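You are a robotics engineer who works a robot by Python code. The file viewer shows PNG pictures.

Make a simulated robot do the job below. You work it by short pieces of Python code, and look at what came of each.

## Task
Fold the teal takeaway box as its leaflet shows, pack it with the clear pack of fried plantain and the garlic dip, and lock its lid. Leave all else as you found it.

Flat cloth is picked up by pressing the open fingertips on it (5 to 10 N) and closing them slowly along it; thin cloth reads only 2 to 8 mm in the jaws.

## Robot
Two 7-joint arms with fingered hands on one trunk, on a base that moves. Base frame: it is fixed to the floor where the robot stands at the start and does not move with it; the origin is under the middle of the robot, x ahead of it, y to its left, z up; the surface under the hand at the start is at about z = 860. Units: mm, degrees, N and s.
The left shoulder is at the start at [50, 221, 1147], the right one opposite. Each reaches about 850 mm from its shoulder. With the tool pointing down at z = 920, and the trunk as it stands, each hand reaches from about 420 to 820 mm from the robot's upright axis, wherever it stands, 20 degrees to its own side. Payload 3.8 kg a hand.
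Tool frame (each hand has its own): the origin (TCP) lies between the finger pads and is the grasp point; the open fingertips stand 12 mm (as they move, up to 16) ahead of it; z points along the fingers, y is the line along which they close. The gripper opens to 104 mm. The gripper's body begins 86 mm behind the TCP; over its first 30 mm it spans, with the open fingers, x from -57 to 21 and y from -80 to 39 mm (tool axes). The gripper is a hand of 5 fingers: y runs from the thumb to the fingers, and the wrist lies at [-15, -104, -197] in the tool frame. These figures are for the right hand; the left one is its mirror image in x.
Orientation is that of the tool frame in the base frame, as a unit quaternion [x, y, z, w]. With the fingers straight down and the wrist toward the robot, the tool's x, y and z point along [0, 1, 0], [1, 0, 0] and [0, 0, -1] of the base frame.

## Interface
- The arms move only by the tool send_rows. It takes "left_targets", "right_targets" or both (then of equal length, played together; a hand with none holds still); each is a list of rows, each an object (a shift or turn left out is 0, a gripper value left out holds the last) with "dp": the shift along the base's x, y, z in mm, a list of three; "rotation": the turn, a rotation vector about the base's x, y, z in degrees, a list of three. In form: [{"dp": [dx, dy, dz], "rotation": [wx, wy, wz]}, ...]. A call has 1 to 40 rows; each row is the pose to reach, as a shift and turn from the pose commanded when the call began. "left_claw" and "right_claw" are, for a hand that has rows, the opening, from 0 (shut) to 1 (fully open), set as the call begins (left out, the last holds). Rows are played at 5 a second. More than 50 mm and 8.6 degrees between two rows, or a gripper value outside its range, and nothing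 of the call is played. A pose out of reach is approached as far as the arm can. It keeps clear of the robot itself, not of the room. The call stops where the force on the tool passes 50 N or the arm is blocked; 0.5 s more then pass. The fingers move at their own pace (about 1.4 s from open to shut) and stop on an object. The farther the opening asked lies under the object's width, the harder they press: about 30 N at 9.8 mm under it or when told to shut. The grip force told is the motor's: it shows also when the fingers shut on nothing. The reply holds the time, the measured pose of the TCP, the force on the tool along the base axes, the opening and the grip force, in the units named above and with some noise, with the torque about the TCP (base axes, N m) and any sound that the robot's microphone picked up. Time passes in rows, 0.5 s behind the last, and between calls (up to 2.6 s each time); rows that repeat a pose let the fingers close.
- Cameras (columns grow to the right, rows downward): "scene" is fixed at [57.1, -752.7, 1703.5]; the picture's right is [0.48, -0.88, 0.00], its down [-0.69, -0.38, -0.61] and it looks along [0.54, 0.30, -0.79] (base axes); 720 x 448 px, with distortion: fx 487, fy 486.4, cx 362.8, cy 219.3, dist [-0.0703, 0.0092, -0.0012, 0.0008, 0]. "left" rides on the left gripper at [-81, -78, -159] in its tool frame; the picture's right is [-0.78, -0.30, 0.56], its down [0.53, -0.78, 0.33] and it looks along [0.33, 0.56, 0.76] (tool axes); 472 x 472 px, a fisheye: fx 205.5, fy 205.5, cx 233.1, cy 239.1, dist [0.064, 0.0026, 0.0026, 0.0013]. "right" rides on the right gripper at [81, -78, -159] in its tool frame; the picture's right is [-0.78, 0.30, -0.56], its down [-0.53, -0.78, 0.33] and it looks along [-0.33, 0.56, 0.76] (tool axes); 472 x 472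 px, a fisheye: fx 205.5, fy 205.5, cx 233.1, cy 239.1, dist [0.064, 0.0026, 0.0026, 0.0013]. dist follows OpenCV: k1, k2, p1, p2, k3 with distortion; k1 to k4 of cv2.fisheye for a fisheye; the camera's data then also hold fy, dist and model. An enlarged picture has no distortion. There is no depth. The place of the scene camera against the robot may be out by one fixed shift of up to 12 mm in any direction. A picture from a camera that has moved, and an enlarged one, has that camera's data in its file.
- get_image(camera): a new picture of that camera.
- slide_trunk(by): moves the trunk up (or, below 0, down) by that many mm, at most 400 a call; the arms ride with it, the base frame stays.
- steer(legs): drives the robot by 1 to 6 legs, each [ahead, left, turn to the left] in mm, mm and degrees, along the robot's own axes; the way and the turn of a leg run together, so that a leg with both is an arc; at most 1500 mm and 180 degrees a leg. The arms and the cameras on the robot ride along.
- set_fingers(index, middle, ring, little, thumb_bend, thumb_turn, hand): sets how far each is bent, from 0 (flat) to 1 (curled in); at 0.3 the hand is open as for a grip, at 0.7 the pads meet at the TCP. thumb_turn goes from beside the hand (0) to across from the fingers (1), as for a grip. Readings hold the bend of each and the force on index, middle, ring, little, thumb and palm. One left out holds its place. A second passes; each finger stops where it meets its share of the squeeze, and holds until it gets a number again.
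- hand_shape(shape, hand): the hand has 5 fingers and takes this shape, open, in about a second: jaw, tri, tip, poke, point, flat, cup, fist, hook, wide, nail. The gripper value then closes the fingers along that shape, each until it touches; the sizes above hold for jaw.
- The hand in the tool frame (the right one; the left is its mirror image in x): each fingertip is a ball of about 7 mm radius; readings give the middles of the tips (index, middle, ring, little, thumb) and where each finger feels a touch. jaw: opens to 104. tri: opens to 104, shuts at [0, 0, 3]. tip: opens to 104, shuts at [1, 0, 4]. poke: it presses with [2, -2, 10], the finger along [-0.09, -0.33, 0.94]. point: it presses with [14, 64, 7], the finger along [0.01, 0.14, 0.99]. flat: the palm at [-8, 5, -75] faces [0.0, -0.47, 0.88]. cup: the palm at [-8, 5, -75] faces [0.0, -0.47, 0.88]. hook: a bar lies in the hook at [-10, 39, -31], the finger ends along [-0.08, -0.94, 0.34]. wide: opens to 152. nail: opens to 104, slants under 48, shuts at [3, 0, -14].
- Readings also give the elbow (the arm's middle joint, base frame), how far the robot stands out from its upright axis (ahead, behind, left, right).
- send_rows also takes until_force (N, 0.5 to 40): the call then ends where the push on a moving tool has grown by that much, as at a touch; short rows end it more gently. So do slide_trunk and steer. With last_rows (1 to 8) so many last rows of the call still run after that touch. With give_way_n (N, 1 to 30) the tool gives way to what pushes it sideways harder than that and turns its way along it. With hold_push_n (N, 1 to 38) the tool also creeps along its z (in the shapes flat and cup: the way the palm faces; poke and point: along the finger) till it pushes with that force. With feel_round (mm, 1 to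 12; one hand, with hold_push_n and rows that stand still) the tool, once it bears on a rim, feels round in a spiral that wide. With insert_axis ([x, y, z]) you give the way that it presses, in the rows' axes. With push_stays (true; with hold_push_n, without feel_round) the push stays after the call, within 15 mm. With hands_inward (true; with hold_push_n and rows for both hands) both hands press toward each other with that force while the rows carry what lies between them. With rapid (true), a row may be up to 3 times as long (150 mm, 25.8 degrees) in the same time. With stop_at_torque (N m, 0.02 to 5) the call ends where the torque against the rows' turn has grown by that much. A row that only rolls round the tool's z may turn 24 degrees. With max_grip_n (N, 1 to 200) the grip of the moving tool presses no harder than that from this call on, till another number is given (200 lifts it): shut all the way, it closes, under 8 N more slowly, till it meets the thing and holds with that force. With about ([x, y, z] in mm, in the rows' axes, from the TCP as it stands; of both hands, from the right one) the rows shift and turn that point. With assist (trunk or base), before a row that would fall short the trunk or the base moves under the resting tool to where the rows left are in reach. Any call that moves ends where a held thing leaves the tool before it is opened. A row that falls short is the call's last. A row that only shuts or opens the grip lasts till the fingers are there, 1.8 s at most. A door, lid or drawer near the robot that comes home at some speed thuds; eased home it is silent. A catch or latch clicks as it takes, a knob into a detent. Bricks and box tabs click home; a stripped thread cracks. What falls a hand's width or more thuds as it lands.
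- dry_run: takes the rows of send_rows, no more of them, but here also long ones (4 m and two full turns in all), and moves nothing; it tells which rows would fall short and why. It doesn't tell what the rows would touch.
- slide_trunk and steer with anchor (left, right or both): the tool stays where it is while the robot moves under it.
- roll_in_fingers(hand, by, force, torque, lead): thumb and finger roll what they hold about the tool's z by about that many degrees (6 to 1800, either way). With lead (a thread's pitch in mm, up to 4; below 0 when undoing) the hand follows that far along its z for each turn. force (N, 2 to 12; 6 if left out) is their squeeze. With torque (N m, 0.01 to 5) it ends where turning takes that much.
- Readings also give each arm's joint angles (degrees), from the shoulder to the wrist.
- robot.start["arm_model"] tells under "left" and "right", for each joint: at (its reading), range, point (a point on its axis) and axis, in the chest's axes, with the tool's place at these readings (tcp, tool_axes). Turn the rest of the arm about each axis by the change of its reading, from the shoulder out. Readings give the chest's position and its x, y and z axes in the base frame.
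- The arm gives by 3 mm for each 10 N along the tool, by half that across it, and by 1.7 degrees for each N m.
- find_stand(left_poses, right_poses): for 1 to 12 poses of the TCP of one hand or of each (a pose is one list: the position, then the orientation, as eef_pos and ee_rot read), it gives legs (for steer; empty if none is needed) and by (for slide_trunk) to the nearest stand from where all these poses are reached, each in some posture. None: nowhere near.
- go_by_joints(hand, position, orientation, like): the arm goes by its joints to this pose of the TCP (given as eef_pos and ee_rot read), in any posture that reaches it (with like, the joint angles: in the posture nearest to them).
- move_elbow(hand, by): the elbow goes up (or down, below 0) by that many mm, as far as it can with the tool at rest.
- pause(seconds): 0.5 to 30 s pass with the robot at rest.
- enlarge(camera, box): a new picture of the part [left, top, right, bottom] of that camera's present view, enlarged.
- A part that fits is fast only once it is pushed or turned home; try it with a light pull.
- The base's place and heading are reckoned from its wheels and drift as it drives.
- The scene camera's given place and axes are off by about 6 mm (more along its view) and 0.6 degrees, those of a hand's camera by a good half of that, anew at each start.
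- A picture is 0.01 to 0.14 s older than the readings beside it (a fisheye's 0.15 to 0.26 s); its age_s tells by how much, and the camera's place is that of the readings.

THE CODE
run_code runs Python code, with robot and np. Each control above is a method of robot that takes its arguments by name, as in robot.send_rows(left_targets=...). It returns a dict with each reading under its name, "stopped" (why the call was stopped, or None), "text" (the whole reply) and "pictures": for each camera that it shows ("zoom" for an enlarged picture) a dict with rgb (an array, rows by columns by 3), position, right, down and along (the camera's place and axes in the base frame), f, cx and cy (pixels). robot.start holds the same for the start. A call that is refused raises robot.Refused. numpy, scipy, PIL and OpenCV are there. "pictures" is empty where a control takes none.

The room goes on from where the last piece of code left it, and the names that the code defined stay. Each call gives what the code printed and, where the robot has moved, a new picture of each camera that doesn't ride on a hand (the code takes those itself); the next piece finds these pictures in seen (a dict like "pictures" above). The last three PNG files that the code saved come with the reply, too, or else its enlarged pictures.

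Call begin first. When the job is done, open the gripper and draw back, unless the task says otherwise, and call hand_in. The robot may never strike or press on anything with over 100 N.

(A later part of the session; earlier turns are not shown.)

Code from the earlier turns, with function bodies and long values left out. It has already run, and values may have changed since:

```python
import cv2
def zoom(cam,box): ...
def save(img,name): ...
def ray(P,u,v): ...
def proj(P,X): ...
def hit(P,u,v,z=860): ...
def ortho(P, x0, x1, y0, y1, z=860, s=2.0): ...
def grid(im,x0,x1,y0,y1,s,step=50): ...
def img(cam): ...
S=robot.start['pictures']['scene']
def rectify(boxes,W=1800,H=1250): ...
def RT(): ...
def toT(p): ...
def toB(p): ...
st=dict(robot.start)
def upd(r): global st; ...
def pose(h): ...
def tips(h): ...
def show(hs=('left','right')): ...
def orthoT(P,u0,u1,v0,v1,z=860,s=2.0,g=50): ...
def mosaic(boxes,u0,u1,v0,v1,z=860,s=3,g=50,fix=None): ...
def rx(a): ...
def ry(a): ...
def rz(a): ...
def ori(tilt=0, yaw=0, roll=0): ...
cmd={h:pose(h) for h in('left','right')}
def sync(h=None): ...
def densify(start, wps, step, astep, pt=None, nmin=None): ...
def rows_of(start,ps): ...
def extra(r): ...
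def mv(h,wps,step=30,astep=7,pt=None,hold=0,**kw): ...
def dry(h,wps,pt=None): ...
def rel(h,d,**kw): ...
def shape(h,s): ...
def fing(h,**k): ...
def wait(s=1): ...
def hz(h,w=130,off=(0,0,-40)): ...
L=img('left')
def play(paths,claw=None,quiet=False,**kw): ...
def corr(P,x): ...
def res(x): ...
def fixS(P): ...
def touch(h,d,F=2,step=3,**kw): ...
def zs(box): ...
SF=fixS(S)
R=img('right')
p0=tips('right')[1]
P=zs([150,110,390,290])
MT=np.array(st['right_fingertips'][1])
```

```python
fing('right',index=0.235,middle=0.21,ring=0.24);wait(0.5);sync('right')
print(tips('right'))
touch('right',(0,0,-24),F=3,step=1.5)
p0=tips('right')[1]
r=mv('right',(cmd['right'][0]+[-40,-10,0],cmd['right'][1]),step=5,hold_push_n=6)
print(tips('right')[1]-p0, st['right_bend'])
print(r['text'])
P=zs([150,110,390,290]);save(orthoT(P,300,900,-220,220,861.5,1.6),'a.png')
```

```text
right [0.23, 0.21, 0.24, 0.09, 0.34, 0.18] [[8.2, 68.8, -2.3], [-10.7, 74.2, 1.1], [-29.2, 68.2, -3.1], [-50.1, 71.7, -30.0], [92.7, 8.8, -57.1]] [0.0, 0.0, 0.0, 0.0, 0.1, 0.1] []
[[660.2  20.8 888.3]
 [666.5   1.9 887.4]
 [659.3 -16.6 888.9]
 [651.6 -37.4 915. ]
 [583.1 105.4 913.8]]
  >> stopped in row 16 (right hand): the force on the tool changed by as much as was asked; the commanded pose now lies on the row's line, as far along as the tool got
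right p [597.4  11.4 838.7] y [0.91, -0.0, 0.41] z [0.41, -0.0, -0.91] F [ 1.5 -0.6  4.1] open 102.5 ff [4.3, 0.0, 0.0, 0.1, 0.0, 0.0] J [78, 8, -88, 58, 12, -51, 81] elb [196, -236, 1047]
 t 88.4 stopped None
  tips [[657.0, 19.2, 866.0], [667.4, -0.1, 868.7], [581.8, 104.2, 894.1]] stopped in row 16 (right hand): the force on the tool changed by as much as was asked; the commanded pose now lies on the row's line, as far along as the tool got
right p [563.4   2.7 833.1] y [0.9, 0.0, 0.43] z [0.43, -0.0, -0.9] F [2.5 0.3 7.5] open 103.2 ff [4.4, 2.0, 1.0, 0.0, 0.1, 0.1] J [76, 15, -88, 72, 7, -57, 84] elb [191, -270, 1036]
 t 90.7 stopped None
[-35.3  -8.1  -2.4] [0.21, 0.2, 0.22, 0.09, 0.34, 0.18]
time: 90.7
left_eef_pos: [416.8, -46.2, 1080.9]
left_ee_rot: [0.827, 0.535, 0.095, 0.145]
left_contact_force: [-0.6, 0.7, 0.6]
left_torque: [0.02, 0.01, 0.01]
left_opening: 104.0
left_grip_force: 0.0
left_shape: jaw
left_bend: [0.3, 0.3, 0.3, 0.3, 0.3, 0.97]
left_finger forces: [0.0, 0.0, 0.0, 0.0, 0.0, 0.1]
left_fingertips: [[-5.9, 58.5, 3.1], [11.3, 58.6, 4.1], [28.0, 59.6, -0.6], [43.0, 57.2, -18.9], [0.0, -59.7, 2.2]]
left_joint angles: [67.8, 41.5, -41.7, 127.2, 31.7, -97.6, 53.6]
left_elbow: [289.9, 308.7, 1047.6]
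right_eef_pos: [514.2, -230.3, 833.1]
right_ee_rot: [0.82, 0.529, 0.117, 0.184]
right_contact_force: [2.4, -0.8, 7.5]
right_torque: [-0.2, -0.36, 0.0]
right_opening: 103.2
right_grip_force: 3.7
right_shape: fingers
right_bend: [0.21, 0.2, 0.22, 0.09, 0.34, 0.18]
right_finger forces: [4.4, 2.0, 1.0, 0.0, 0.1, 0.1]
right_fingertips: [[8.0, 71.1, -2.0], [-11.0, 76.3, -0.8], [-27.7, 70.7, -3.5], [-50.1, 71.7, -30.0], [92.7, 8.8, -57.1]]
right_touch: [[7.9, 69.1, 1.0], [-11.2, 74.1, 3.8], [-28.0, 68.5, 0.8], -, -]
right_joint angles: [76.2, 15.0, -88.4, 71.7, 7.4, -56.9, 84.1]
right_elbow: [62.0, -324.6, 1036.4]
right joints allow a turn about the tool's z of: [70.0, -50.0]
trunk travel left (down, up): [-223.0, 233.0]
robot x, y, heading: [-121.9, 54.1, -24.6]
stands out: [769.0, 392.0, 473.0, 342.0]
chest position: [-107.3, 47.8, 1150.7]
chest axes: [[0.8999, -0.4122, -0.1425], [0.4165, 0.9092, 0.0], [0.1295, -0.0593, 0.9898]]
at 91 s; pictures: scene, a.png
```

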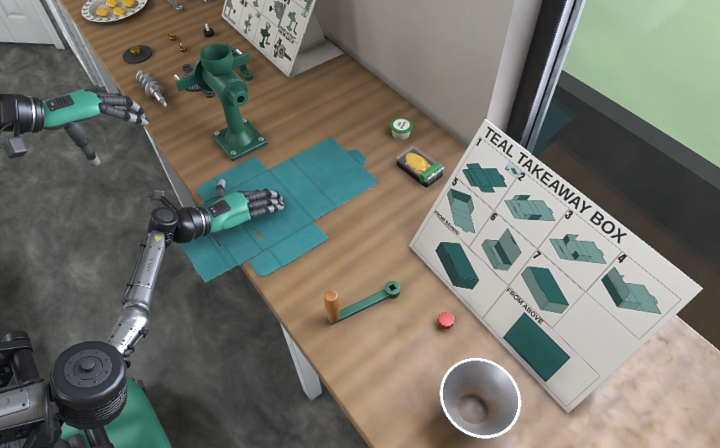

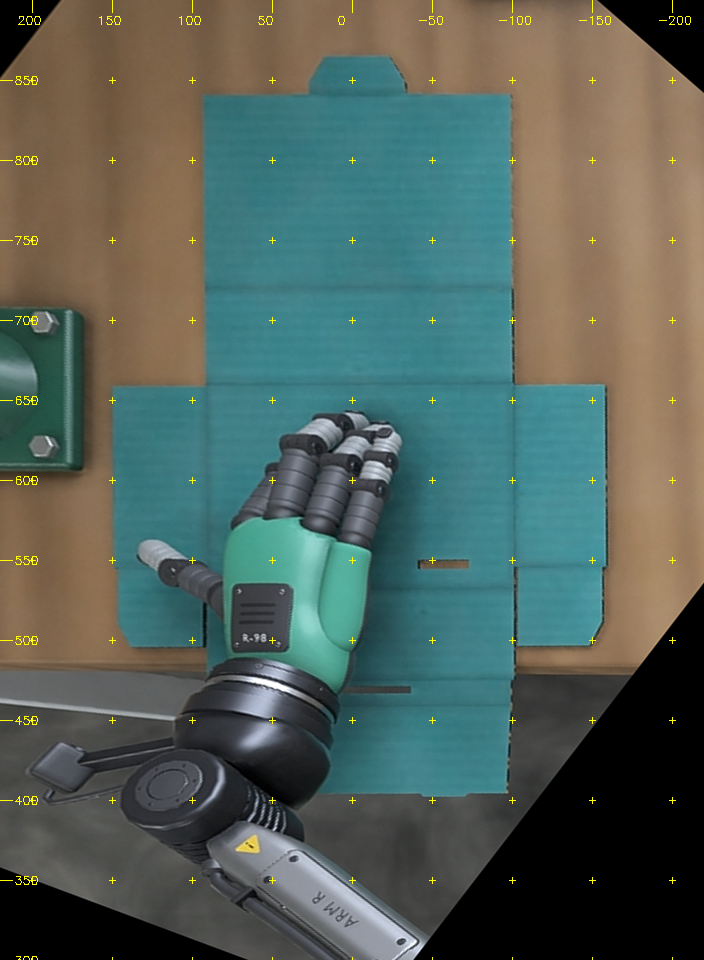

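```python
p0=tips('right')[1]
r=mv('right',(cmd['right'][0]+[-75,0,0],cmd['right'][1]),step=6,hold_push_n=6,hold=2)
print(tips('right')[1]-p0, st['right_bend'])
P=zs([140,120,380,310]);save(orthoT(P,280,850,-220,220,861.5,1.6),'a.png')
```

```text
right p [489.5  -2.7 835.5] y [0.9, -0.01, 0.44] z [0.44, -0.01, -0.9] F [ 2.3 -6.1 14.1] open 101.1 ff [0.4, 7.6, 5.6, 0.0, 0.1, 0.0] J [72, 23, -88, 92, 2, -69, 88] elb [176, -307, 1020]
 t 94.2 stopped None
[-75.   -0.6   1.2] [0.21, 0.21, 0.24, 0.09, 0.34, 0.18]
at 94 s; pictures: scene, a.png
```

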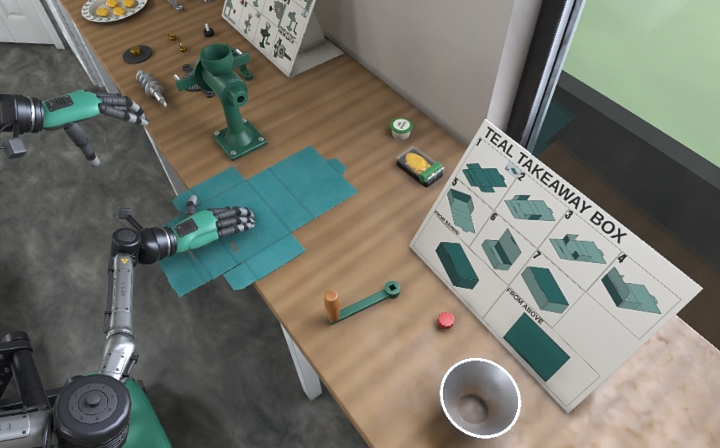

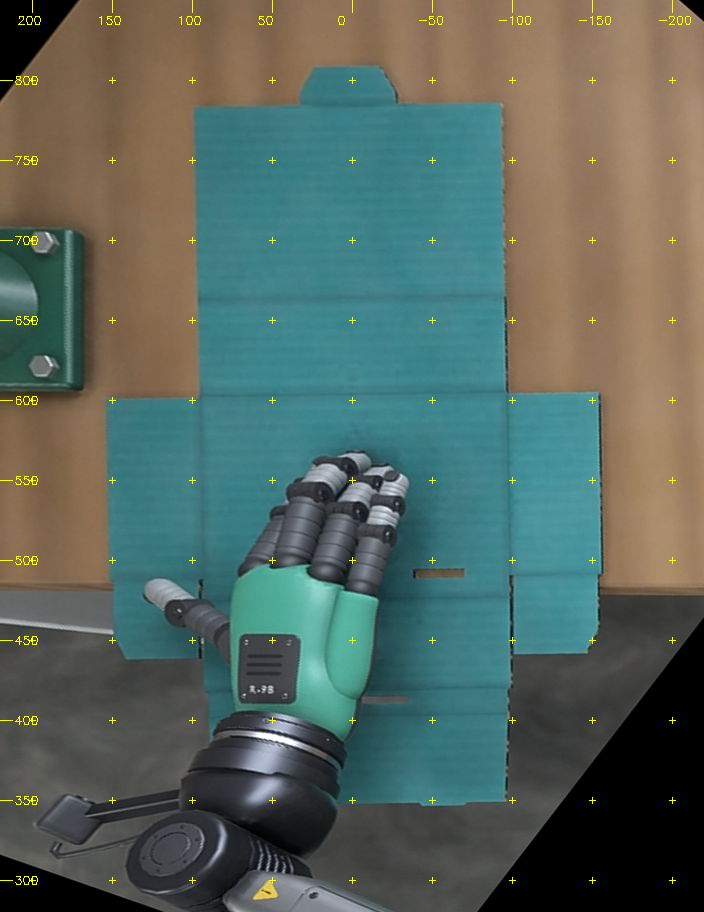

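```python
rel('right',(0,0,25),quiet=True,hold=1);wait(0.5);sync('right')
mv('right',((585,0,880),ori(24)),pt=MT,hold=2)
touch('right',(0,0,-18),F=3,step=1.5)
p0=tips('right')[1]
r=mv('right',(cmd['right'][0]+[-40,-2,0],cmd['right'][1]),step=4,hold_push_n=5,hold=2)
print(tips('right')[1]-p0, st['right_bend'])
P=zs([140,120,380,310]);save(orthoT(P,280,850,-220,220,861.5,1.6),'a.png')
```

```text
!! off target right [ -1.5   4.9 -10.3]
right p [519.3  10.4 852.6] y [0.91, 0.0, 0.41] z [0.41, -0.0, -0.91] F [-0.6  0.1  0. ] open 102.8 ff [0.0, 0.0, 0.0, 0.0, 0.0, 0.0] J [75, 19, -86, 85, 8, -66, 83] elb [184, -287, 1035]
 t 96.6 stopped None
  >> stopped in row 12 (right hand): the force on the tool changed by as much as was asked; the commanded pose now lies on the row's line, as far along as the tool got
right p [519.1  10.7 837. ] y [0.91, -0.0, 0.41] z [0.41, -0.0, -0.91] F [-0.5  0.3  2.2] open 103.4 ff [2.6, 0.0, 0.1, 0.1, 0.1, 0.1] J [73, 19, -87, 84, 5, -65, 84] elb [183, -287, 1027]
 t 100.3 stopped None
  tips [[581.2, 18.0, 867.4], [586.3, 0.1, 868.8], [503.6, 103.6, 892.4]] stopped in row 12 (right hand): the force on the tool changed by as much as was asked; the commanded pose now lies on the row's line, as far along as the tool got
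right p [482.6   7.7 835.9] y [0.9, -0.0, 0.43] z [0.43, 0.0, -0.9] F [ 0.7 -1.5  9.8] open 102.9 ff [0.1, 6.9, 3.3, 0.0, 0.0, 0.0] J [71, 22, -87, 93, 1, -70, 87] elb [171, -308, 1017]
 t 103.4 stopped None
[-35.   -3.6  -3.1] [0.22, 0.2, 0.25, 0.09, 0.34, 0.18]
at 103 s; pictures: scene, a.png
```

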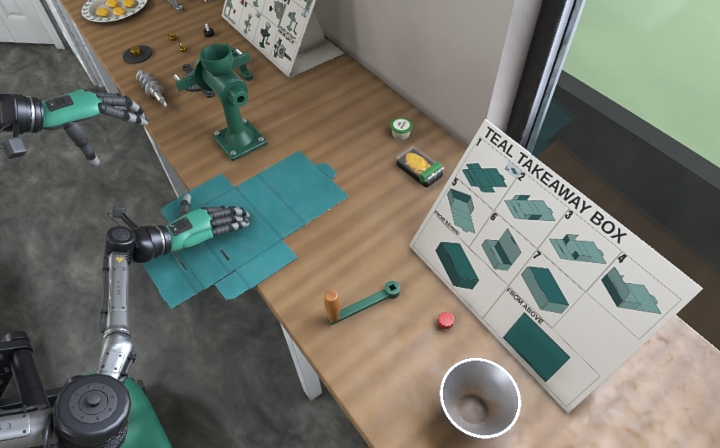

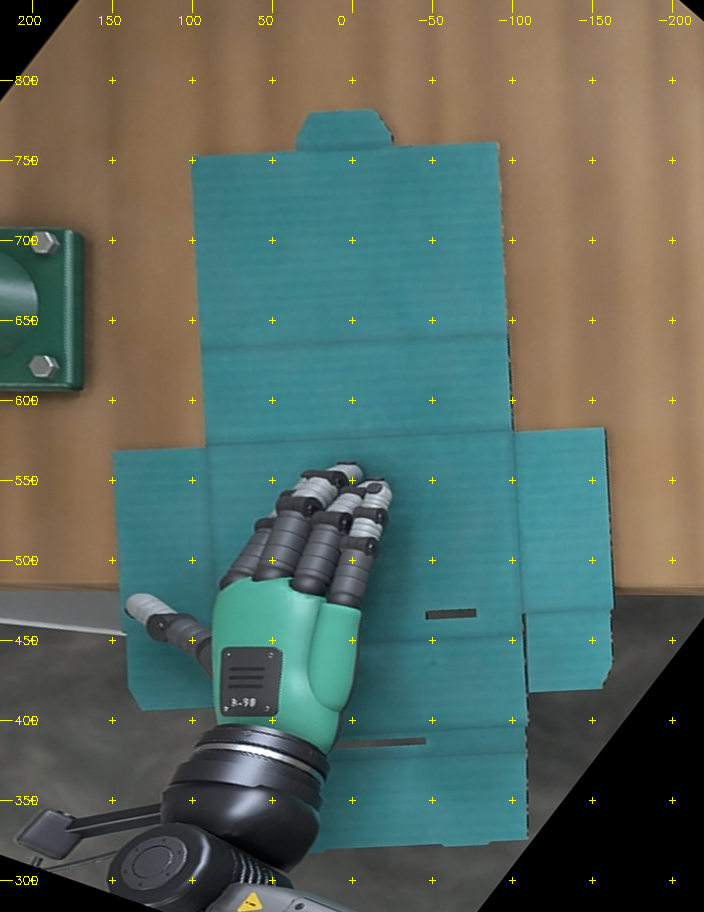

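```python
rel('right',(0,0,30),quiet=True,hold=1);wait(0.5);sync('right')
mv('right',((500,-200,1000),ori(10,35)),hold=1)
shape('right','jaw')
P=zs([130,130,370,320]);save(orthoT(P,300,810,-190,190,861.5,2.6),'a.png')
```

```text
!! off target right [-2.3 -0.5 -6.6]
right p [ 500.8 -197.8 1001.1] y [0.8, 0.57, 0.17] z [0.14, 0.1, -0.98] F [ 0.5 -0.2 -0.1] open 103.0 ff [0.0, 0.1, 0.0, 0.2, 0.0, 0.0] J [91, 55, -75, 90, 87, -52, -2] elb [112, -445, 1129]
 t 107.3 stopped None
right jaw [0.32, 0.3, 0.3, 0.32, 0.31, 0.95] [[6.3, 55.0, 3.6], [-11.6, 58.0, 3.4], [-28.0, 60.0, 1.1], [-44.1, 57.2, -18.4], [2.4, -59.1, 2.6]] []
at 108 s; pictures: scene, a.png
```

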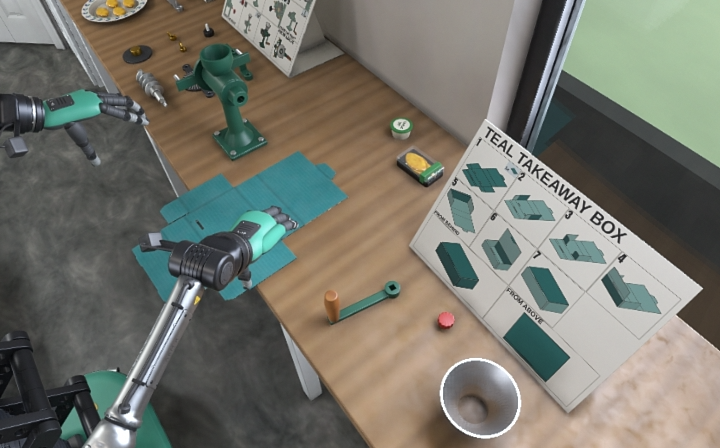

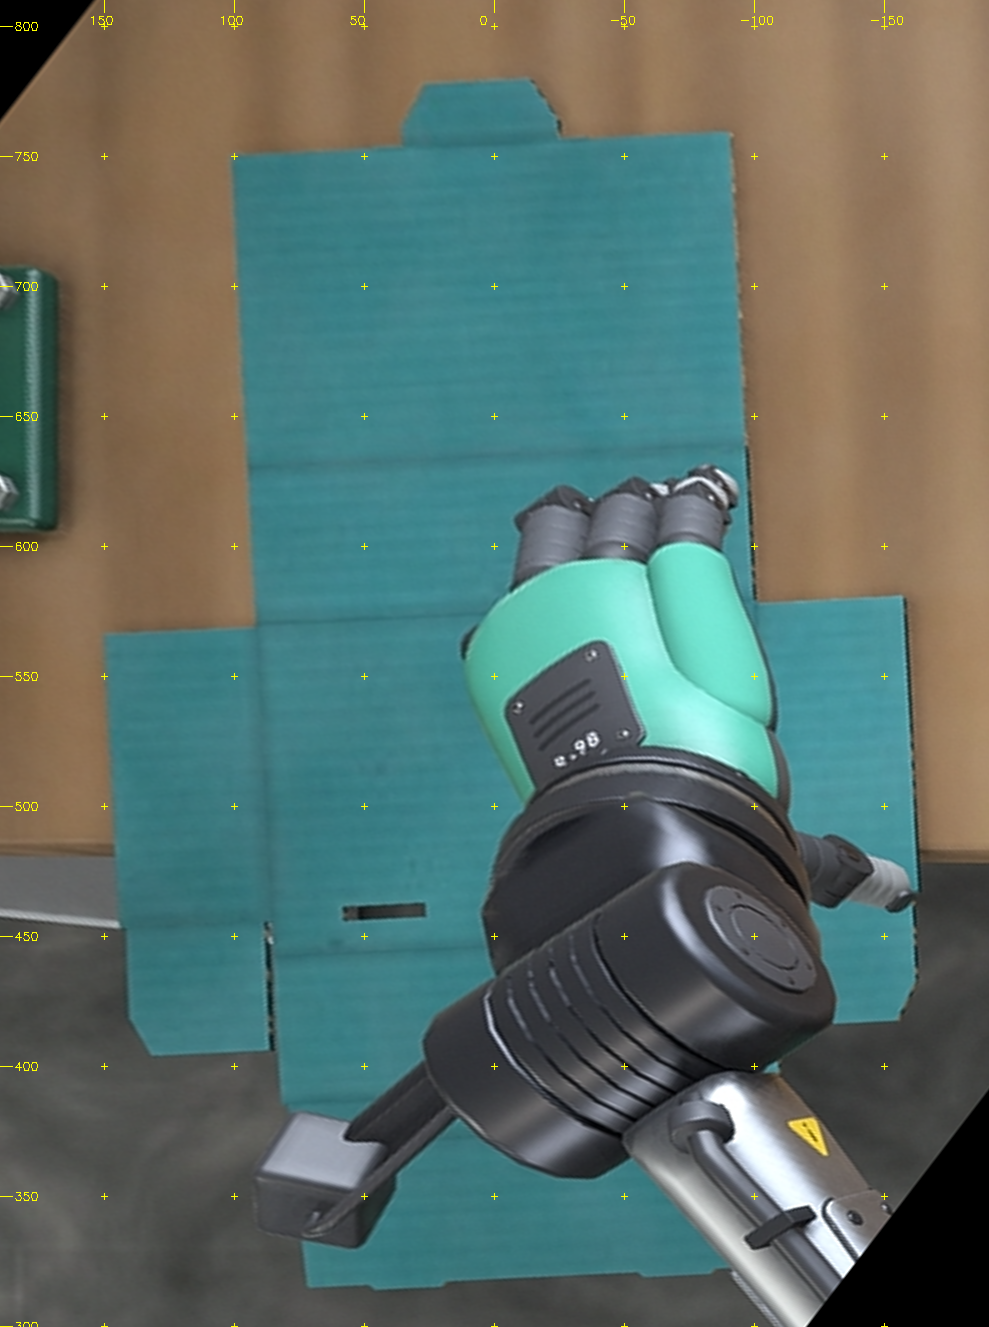

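```python
DIM=dict(w=96,D=128,hb=60.5,lid=122,tab=24.5,hs=57.5,e0=13,el=49.5,hf=57.5,strip=15.7,inn=55.3)
box=dict(u=446.6,v=-10.5,z=861,yaw=2.45,pitch=0,roll=0,L=0,R=0,eL=0,eR=0,F=0,S=0,I=0,B=0,T=0,tab=0)
def frames(b):
    d=DIM
    def T_(R_,t): M=np.eye(4);M[:3,:3]=R_.as_matrix();M[:3,3]=t;return M
    f={}
    f['floor']=T_(rz(b['yaw'])*ry(-b['pitch'])*rx(b['roll']),[b['u'],b['v'],b['z']])
    f['L']=f['floor']@T_(rx(b['L']),[0,d['w'],0]);f['R']=f['floor']@T_(rx(-b['R']),[0,-d['w'],0])
    f['eL']=f['L']@T_(ry(b['eL']),[d['e0'],0,0]);f['eR']=f['R']@T_(ry(b['eR']),[d['e0'],0,0])
    f['F']=f['floor']@T_(ry(b['F']),[0,0,0]);f['S']=f['F']@T_(ry(b['S']),[-d['hf'],0,0]);f['I']=f['S']@T_(ry(b['I']),[-d['strip'],0,0])
    f['B']=f['floor']@T_(ry(-b['B']),[d['D'],0,0]);f['T']=f['B']@T_(ry(-b['T']),[d['hb'],0,0]);f['tab']=f['T']@T_(ry(-b['tab']),[d['lid'],0,0])
    return f
def polys():
    d=DIM;w=d['w']
    rect=lambda a,b,c,e:[(a,c),(b,c),(b,e),(a,e)]
    ear=lambda s:[(0,2.5*s),(-d['el'],2.5*s),(-d['el'],46.5*s),(-d['el']+15,55*s),(0,55*s)]
    return [('floor',rect(0,d['D'],-w,w)),('floor',rect(12.3,17.7,36,68)),('floor',rect(12.3,17.7,-68,-36)),
     ('L',rect(d['e0'],d['D']-.5,0,d['hs'])),('R',rect(d['e0'],d['D']-.5,0,-d['hs'])),('eL',ear(1)),('eR',ear(-1)),
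     ('F',rect(0,-d['hf'],-w,w)),('S',rect(0,-d['strip'],-93.7,93.7)),('S',rect(-4,-8.4,-31.2,31.2)),
     ('I',[(0,93.7),(-d['inn'],91),(-d['inn'],67),(-d['inn']-2,65),(-d['inn']-2,39),(-d['inn'],37),(-d['inn'],-37),(-d['inn']-2,-39),(-d['inn']-2,-65),(-d['inn'],-67),(-d['inn'],-91),(0,-93.7)]),
     ('B',rect(0,d['hb'],-w,w)),('T',rect(0,d['lid'],-w,w)),('tab',[(0,30.5),(8,30.5),(d['tab'],20.3),(d['tab'],-20.3),(8,-30.5),(0,-30.5)])]
def bp(name,p,b=None):
    p=list(p)+[0]*(3-len(p))
    return (frames(b or box)[name]@np.array(p+[1.]))[:3]
def overlay(P,b=None,k=2,col=(255,60,60),hands=()):
    im=cv2.resize(np.ascontiguousarray(P['rgb']),None,fx=k,fy=k,interpolation=cv2.INTER_CUBIC)
    f=frames(b or box)
    for n,pl in polys():
        X=np.array([(f[n]@np.array([x,y,0,1.]))[:3] for x,y in pl+[pl[0]]])
        X=np.vstack([np.linspace(X[i],X[i+1],8) for i in range(len(X)-1)])
        uv=(proj(P,toB(X))+.5)*k-.5
        cv2.polylines(im,[np.round(uv*8).astype(np.int32)],False,col,1,cv2.LINE_AA,3)
    for h in hands:
        for t in tips(h):
            uv=(proj(P,toB(t))[0]+.5)*k-.5;cv2.circle(im,tuple(np.round(uv).astype(int).tolist()),3,(255,255,0),-1)
    return im
def zat(p,w=130):
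    uv=proj(SF,toB(p))[0];x=int(np.clip(uv[0]-w/2,0,720-w));y=int(np.clip(uv[1]-w*0.3125,0,448-w*.625))
    return zs([x,y,x+w,y+int(w*0.625)])
mv('right',(bp('floor',(80,-25,45)),ori(0,45)),claw=0.45,hold=3)
wait(0.5);print(tips('right'))
touch('right',(0,0,-42),F=4,step=2)
P=zat(bp('floor',(80,0,0)),260);save(overlay(P,hands=['right']),'a.png')
```

```text
right p [528.7 -30.4 906.4] y [0.7, 0.71, -0.0] z [-0.0, -0.0, -1.0] F [-0.4  0.5 -0.2] open 45.7 ff [0.1, 0.0, 0.0, 0.0, 0.0, 0.1] J [90, 23, -82, 65, 84, -54, -5] elb [200, -309, 1106]
 t 110.5 stopped None
[[545.9  -5.2 902.4]
 [557.6 -17.5 902.1]
 [569.9 -27.1 906.8]
 [582.8 -37.1 917.8]
 [507.5 -52.2 904. ]]
  >> stopped in row 19 (right hand): the force on the tool changed by as much as was asked; the commanded pose now lies on the row's line, as far along as the tool got
right p [528.8 -30.8 873.9] y [0.7, 0.71, -0.0] z [-0.0, -0.0, -1.0] F [-0.8 -0.7  1.5] open 47.0 ff [0.3, 0.3, 0.1, 0.1, 0.3, 0.1] J [88, 23, -85, 64, 84, -50, -6] elb [198, -307, 1092]
 t 115.9 stopped None
  tips [[546.1, -5.2, 869.8], [558.5, -16.4, 869.8], [507.7, -52.2, 871.4]] stopped in row 19 (right hand): the force on the tool changed by as much as was asked; the commanded pose now lies on the row's line, as far along as the tool got
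at 116 s; pictures: scene, a.png
```

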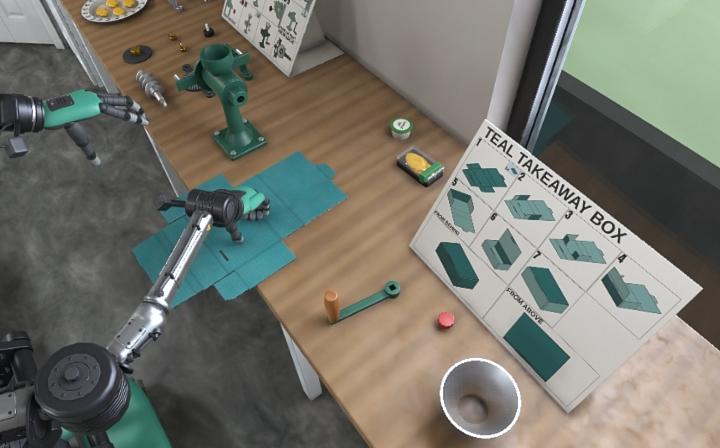

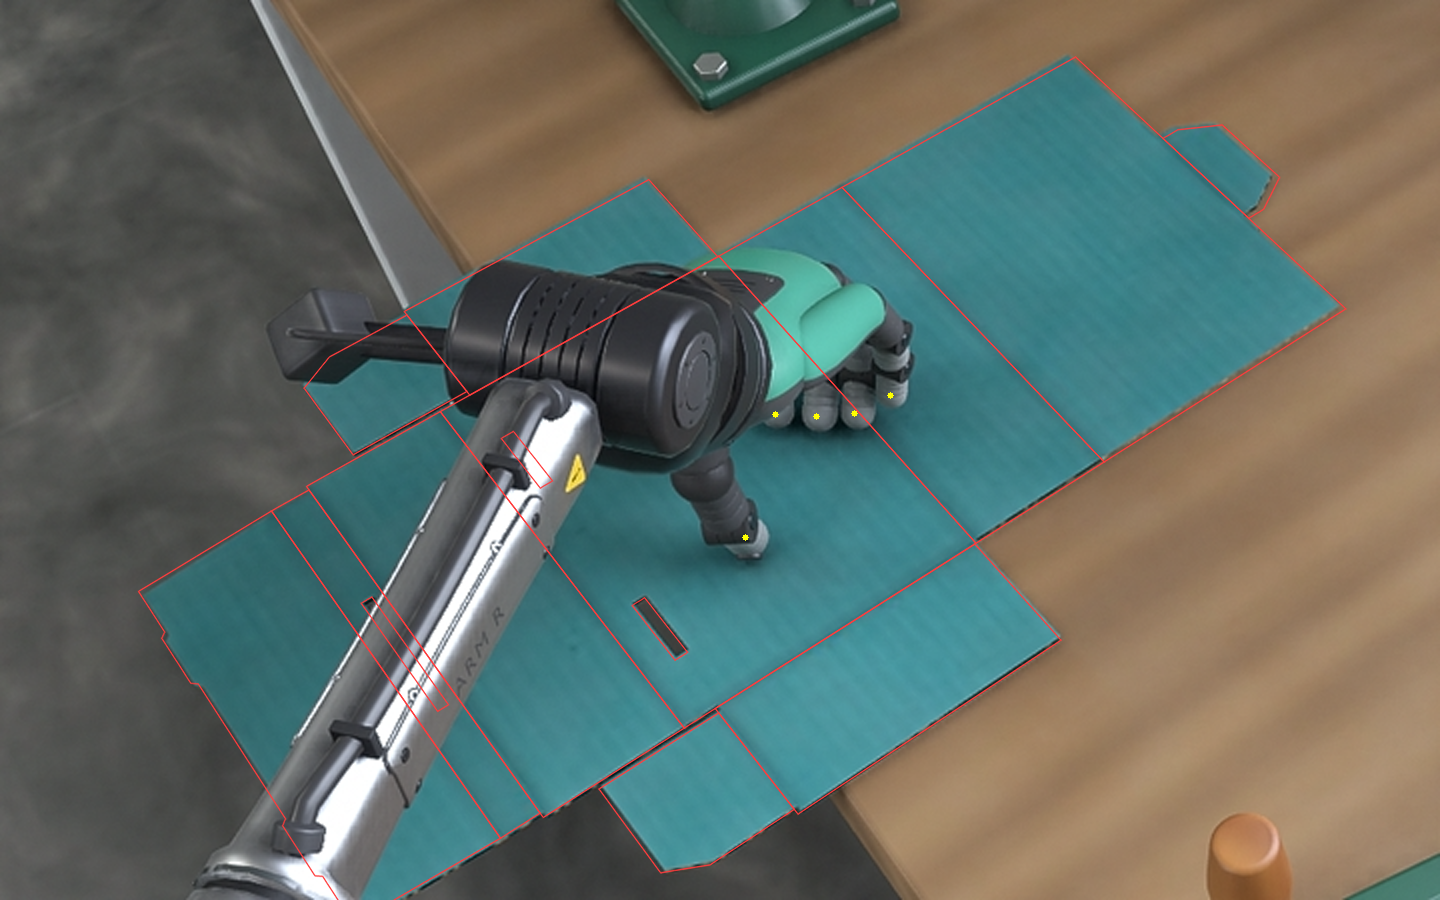

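```python
r=mv('right',(cmd['right'][0],cmd['right'][1]),hold=7,hold_push_n=10,push_stays=True)
shape('left','point');wait(1);fing('left',index=0);wait(1.5)
ITL=np.array(st['left_fingertips'][0]);print(st['left_fingertips']);sync('left')
oL=ori(31,-18)
wp=[((420,230,1000),oL),((410,200,835),oL)]
dry('left',wp+[(bp('L',(21,44,-25)),oL),(bp('L',(30,-25,40)),oL)],pt=ITL)
```

```text
right p [528.6 -30.7 874.1] y [0.7, 0.71, -0.0] z [-0.0, -0.0, -1.0] F [ 0.4 -0.2  9.4] open 46.2 ff [3.3, 0.0, 0.0, 0.0, 6.6, 0.0] J [88, 22, -85, 63, 84, -50, -6] elb [197, -306, 1096]
 t 117.8 stopped None
left point [0.27, 0.97, 0.97, 0.95, 1.0, 0.58] [[-14.3, 65.2, -0.4], [9.9, -7.8, -51.4], [25.4, -10.6, -58.4], [37.1, -10.2, -59.3], [-18.9, 33.0, -28.7]] []
left [0.05, 1.0, 1.0, 1.0, 0.99, 0.87] [[-11.2, 88.6, -18.0], [10.2, -7.6, -58.0], [24.7, -9.8, -62.2], [37.0, -9.9, -65.7], [-17.0, 30.6, -27.1]] [0.0, 0.0, 0.1, 0.1, 0.0, 0.0] []
[[-12.3, 96.8, -26.0], [10.2, -7.6, -58.0], [24.7, -9.8, -62.2], [37.0, -9.9, -65.7], [-17.0, 30.6, -27.1]]
every row is in reach
left fingertips at the last pose, as now bent (base frame): [[457.0, -139.0, 901.0], [394.0, -52.0, 875.0], [400.0, -38.0, 877.0], [407.0, -28.0, 880.0], [411.0, -105.0, 868.0]]
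at 123 s; pictures: scene
```

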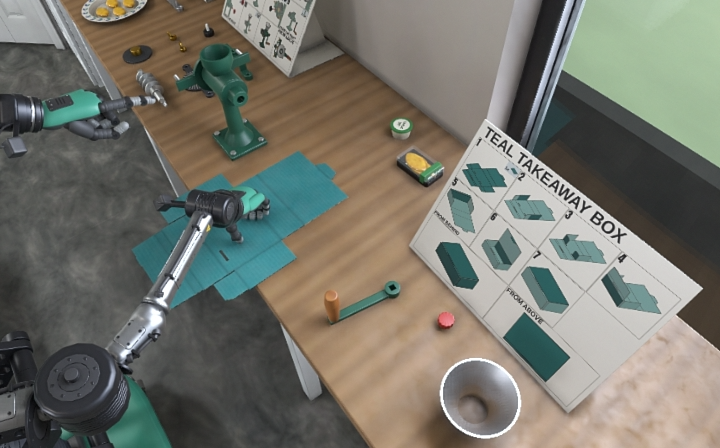

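```python
mv('left',wp,pt=ITL,hold=1)
print(tips('left'))
mv('left',(bp('L',(22,44,-24)),oL),pt=ITL,step=10,until_force=4,hold=1)
print(tips('left'),bp('L',(22,44,-24)))
def handpics(b=None,hs=('left','right'),k=1.7,ov=True):
    global L,R
    out=[]
    for h in hs:
        P=img(h)
        if h=='left':L=P
        else:R=P
        out.append(overlay(P,b,k) if ov else cv2.resize(P['rgb'],None,fx=k,fy=k,interpolation=cv2.INTER_CUBIC))
    return np.hstack(out)
save(handpics(),'a.png')
```

```text
left p [346.7 232.3 763.2] y [0.82, -0.26, 0.51] z [0.49, -0.16, -0.86] F [-0.  -0.4  0.3] open 50.9 ff [0.0, 0.0, 0.0, 0.1, 0.0, 0.0] J [17, 74, -53, 117, -43, -26, 107] elb [-43, 494, 1044]
 t 127.2 stopped None
[[409.4 200.1 834.3]
 [315.4 253.3 809. ]
 [316.  268.3 811.5]
 [318.  280.6 814.4]
 [353.3 212.4 802.2]]
left p [400.3 163.  765.7] y [0.82, -0.26, 0.51] z [0.49, -0.16, -0.86] F [-1.  -0.5  0.5] open 50.9 ff [0.0, 0.0, 0.1, 0.0, 0.0, 0.0] J [32, 59, -60, 111, -24, -30, 85] elb [7, 454, 988]
 t 131.1 stopped None
[[463.  130.8 836.8]
 [369.  184.  811.5]
 [369.6 199.1 814. ]
 [371.6 211.4 816.9]
 [406.9 143.2 804.7]] [462.6 130.3 837. ]
at 131 s; pictures: scene, a.png
```

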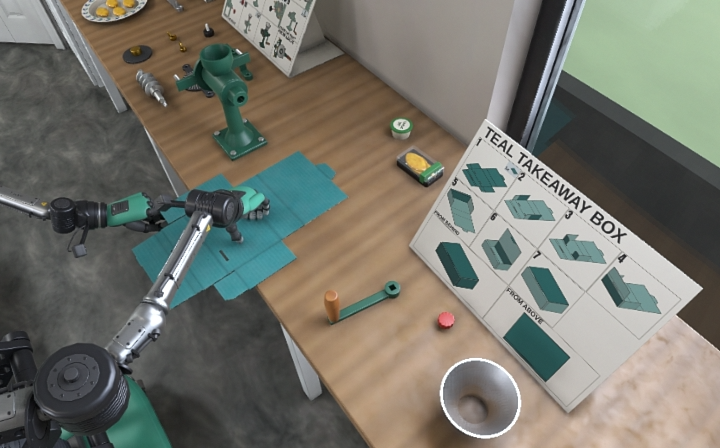

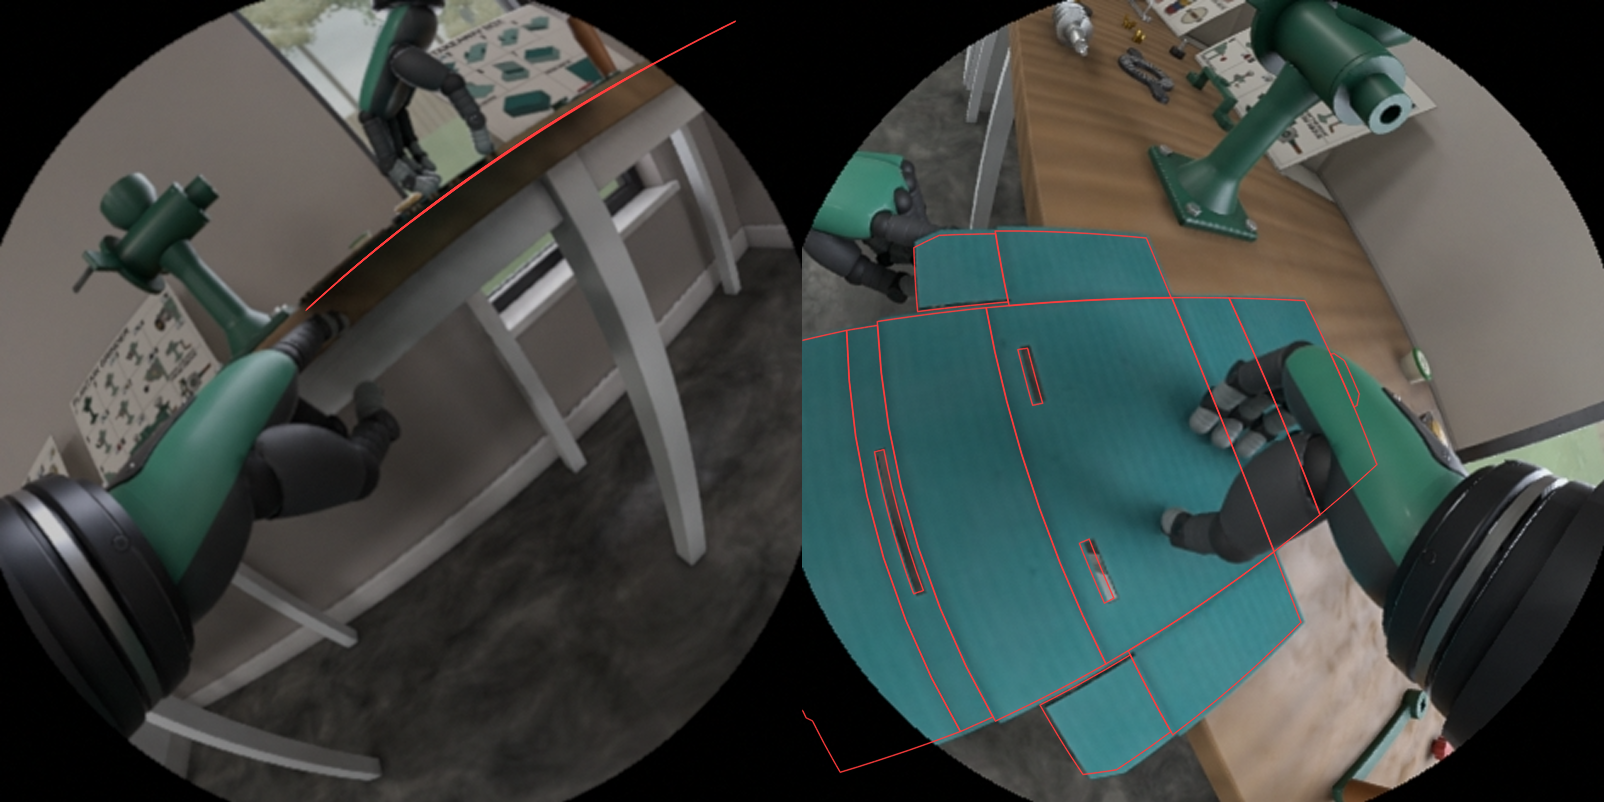

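```python
def B_(**k): b=dict(box);b.update(k);return b
def sweepL(a,bx,r=44): return bp('L',(bx,r,-8.5),B_(L=a))
w=[(sweepL(a,bx),oL) for a,bx in [(0,23),(10,24),(20,26),(30,30),(40,35),(50,40)]]
mv('left',w,pt=ITL,step=6,until_force=10,hold=2)
show('right');print(tips('left')[0],st.get('left_touch'))
save(handpics(B_(L=50)),'a.png')
```

```text
left p [419.7 154.4 815.9] y [0.82, -0.26, 0.51] z [0.48, -0.16, -0.86] F [ 0.2  1.4 -1.7] open 53.0 ff [1.8, 0.1, 0.1, 0.0, 0.0, 0.0] J [41, 61, -63, 115, -10, -34, 77] elb [28, 459, 1013]
 t 134.6 stopped None
right p [527.9 -30.6 873.3] y [0.7, 0.71, 0.01] z [0.01, 0.0, -1.0] F [ 0.2 -0.5  9.9] open 48.1 ff [3.5, 2.3, 0.0, 0.0, 2.7, 0.0] J [87, 23, -85, 64, 84, -50, -6] elb [199, -307, 1095]
 t 134.6 stopped None
[483.1 120.5 889.3] [[-17.8, 106.2, -27.2], None, None, None, None]
at 135 s; pictures: scene, a.png
```

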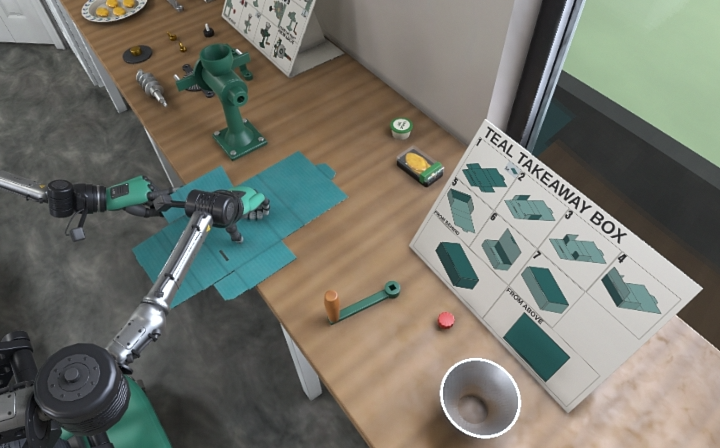

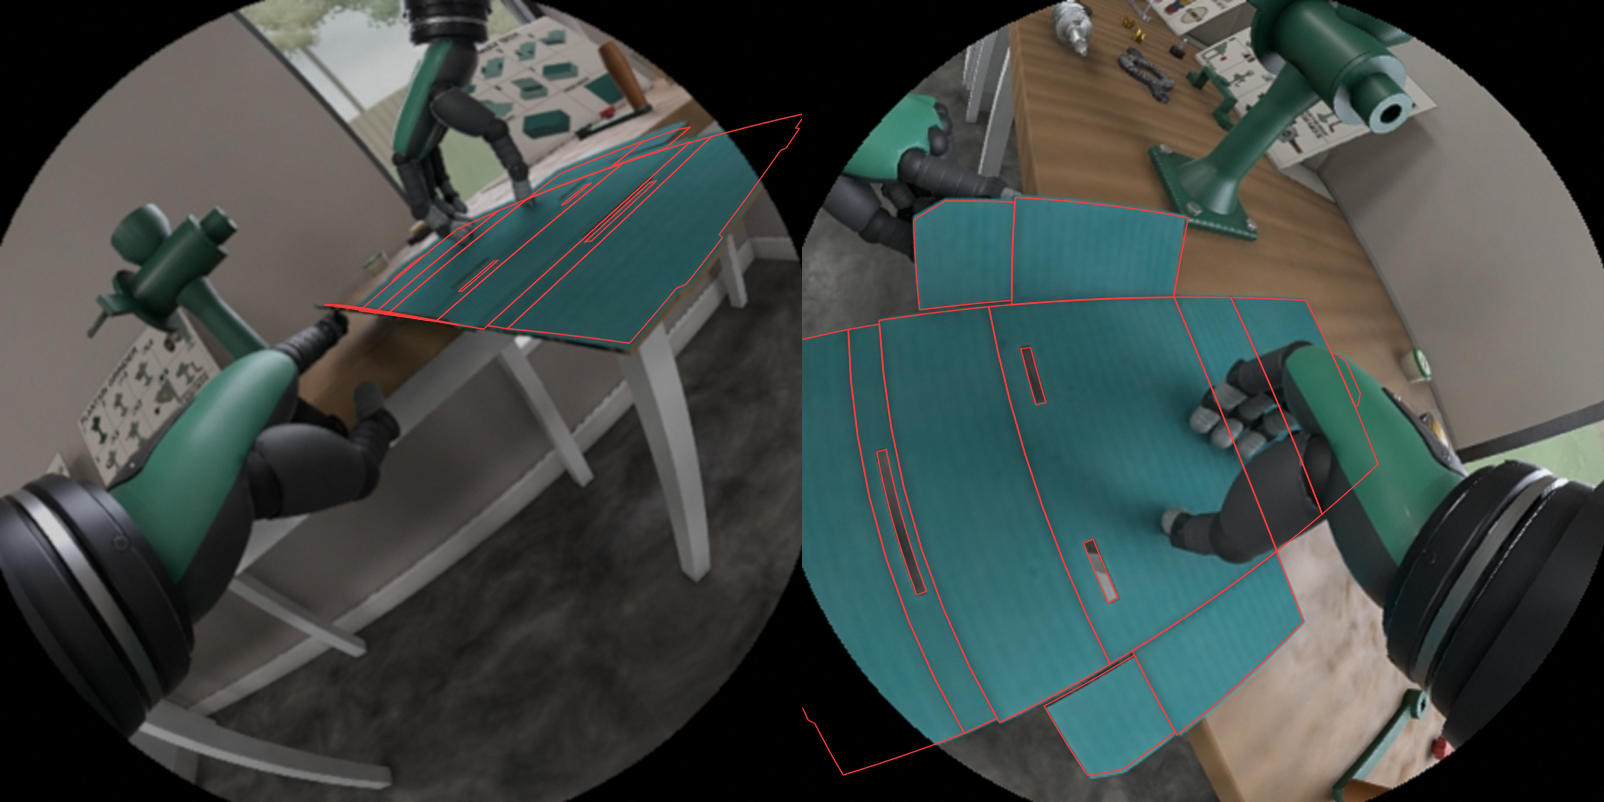

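```python
w=[(sweepL(a,bx),ori(t,-18)) for a,bx,t in [(55,45,20),(60,50,10),(70,55,0),(80,60,0),(90,60,0),(98,60,0),(105,60,0)]]
mv('left',w,pt=ITL,step=8,astep=4,until_force=10,hold=2)
print(tips('left')[0],st.get('left_touch'))
a=handpics(B_(L=105))
w=[(sweepL(a_,60),ori(0,-18)) for a_ in (90,75,60,45)]
mv('left',w,pt=ITL,step=8,hold=3)
b=handpics(B_(L=75))
save(np.vstack([a,b]),'a.png')
```

```text
left p [413.8 126.  881.7] y [0.95, -0.31, 0.01] z [0.01, -0.0, -1.0] F [-1.6 -0.1  3.4] open 57.8 ff [3.5, 0.0, 0.1, 0.0, 0.0, 0.1] J [72, 51, -71, 110, 50, -65, 43] elb [117, 429, 1064]
 t 139.4 stopped None
[507.   80.2 917.1] [[-18.7, 110.4, -34.5], None, None, None, None]
left p [413.2 166.7 859.8] y [0.95, -0.31, 0.0] z [0.01, 0.0, -1.0] F [-0.7 -0.2  0.9] open 50.9 ff [0.0, 0.1, 0.0, 0.2, 0.1, 0.1] J [69, 57, -70, 110, 51, -60, 39] elb [89, 451, 1064]
 t 141.9 stopped None
at 142 s; pictures: scene, a.png
```

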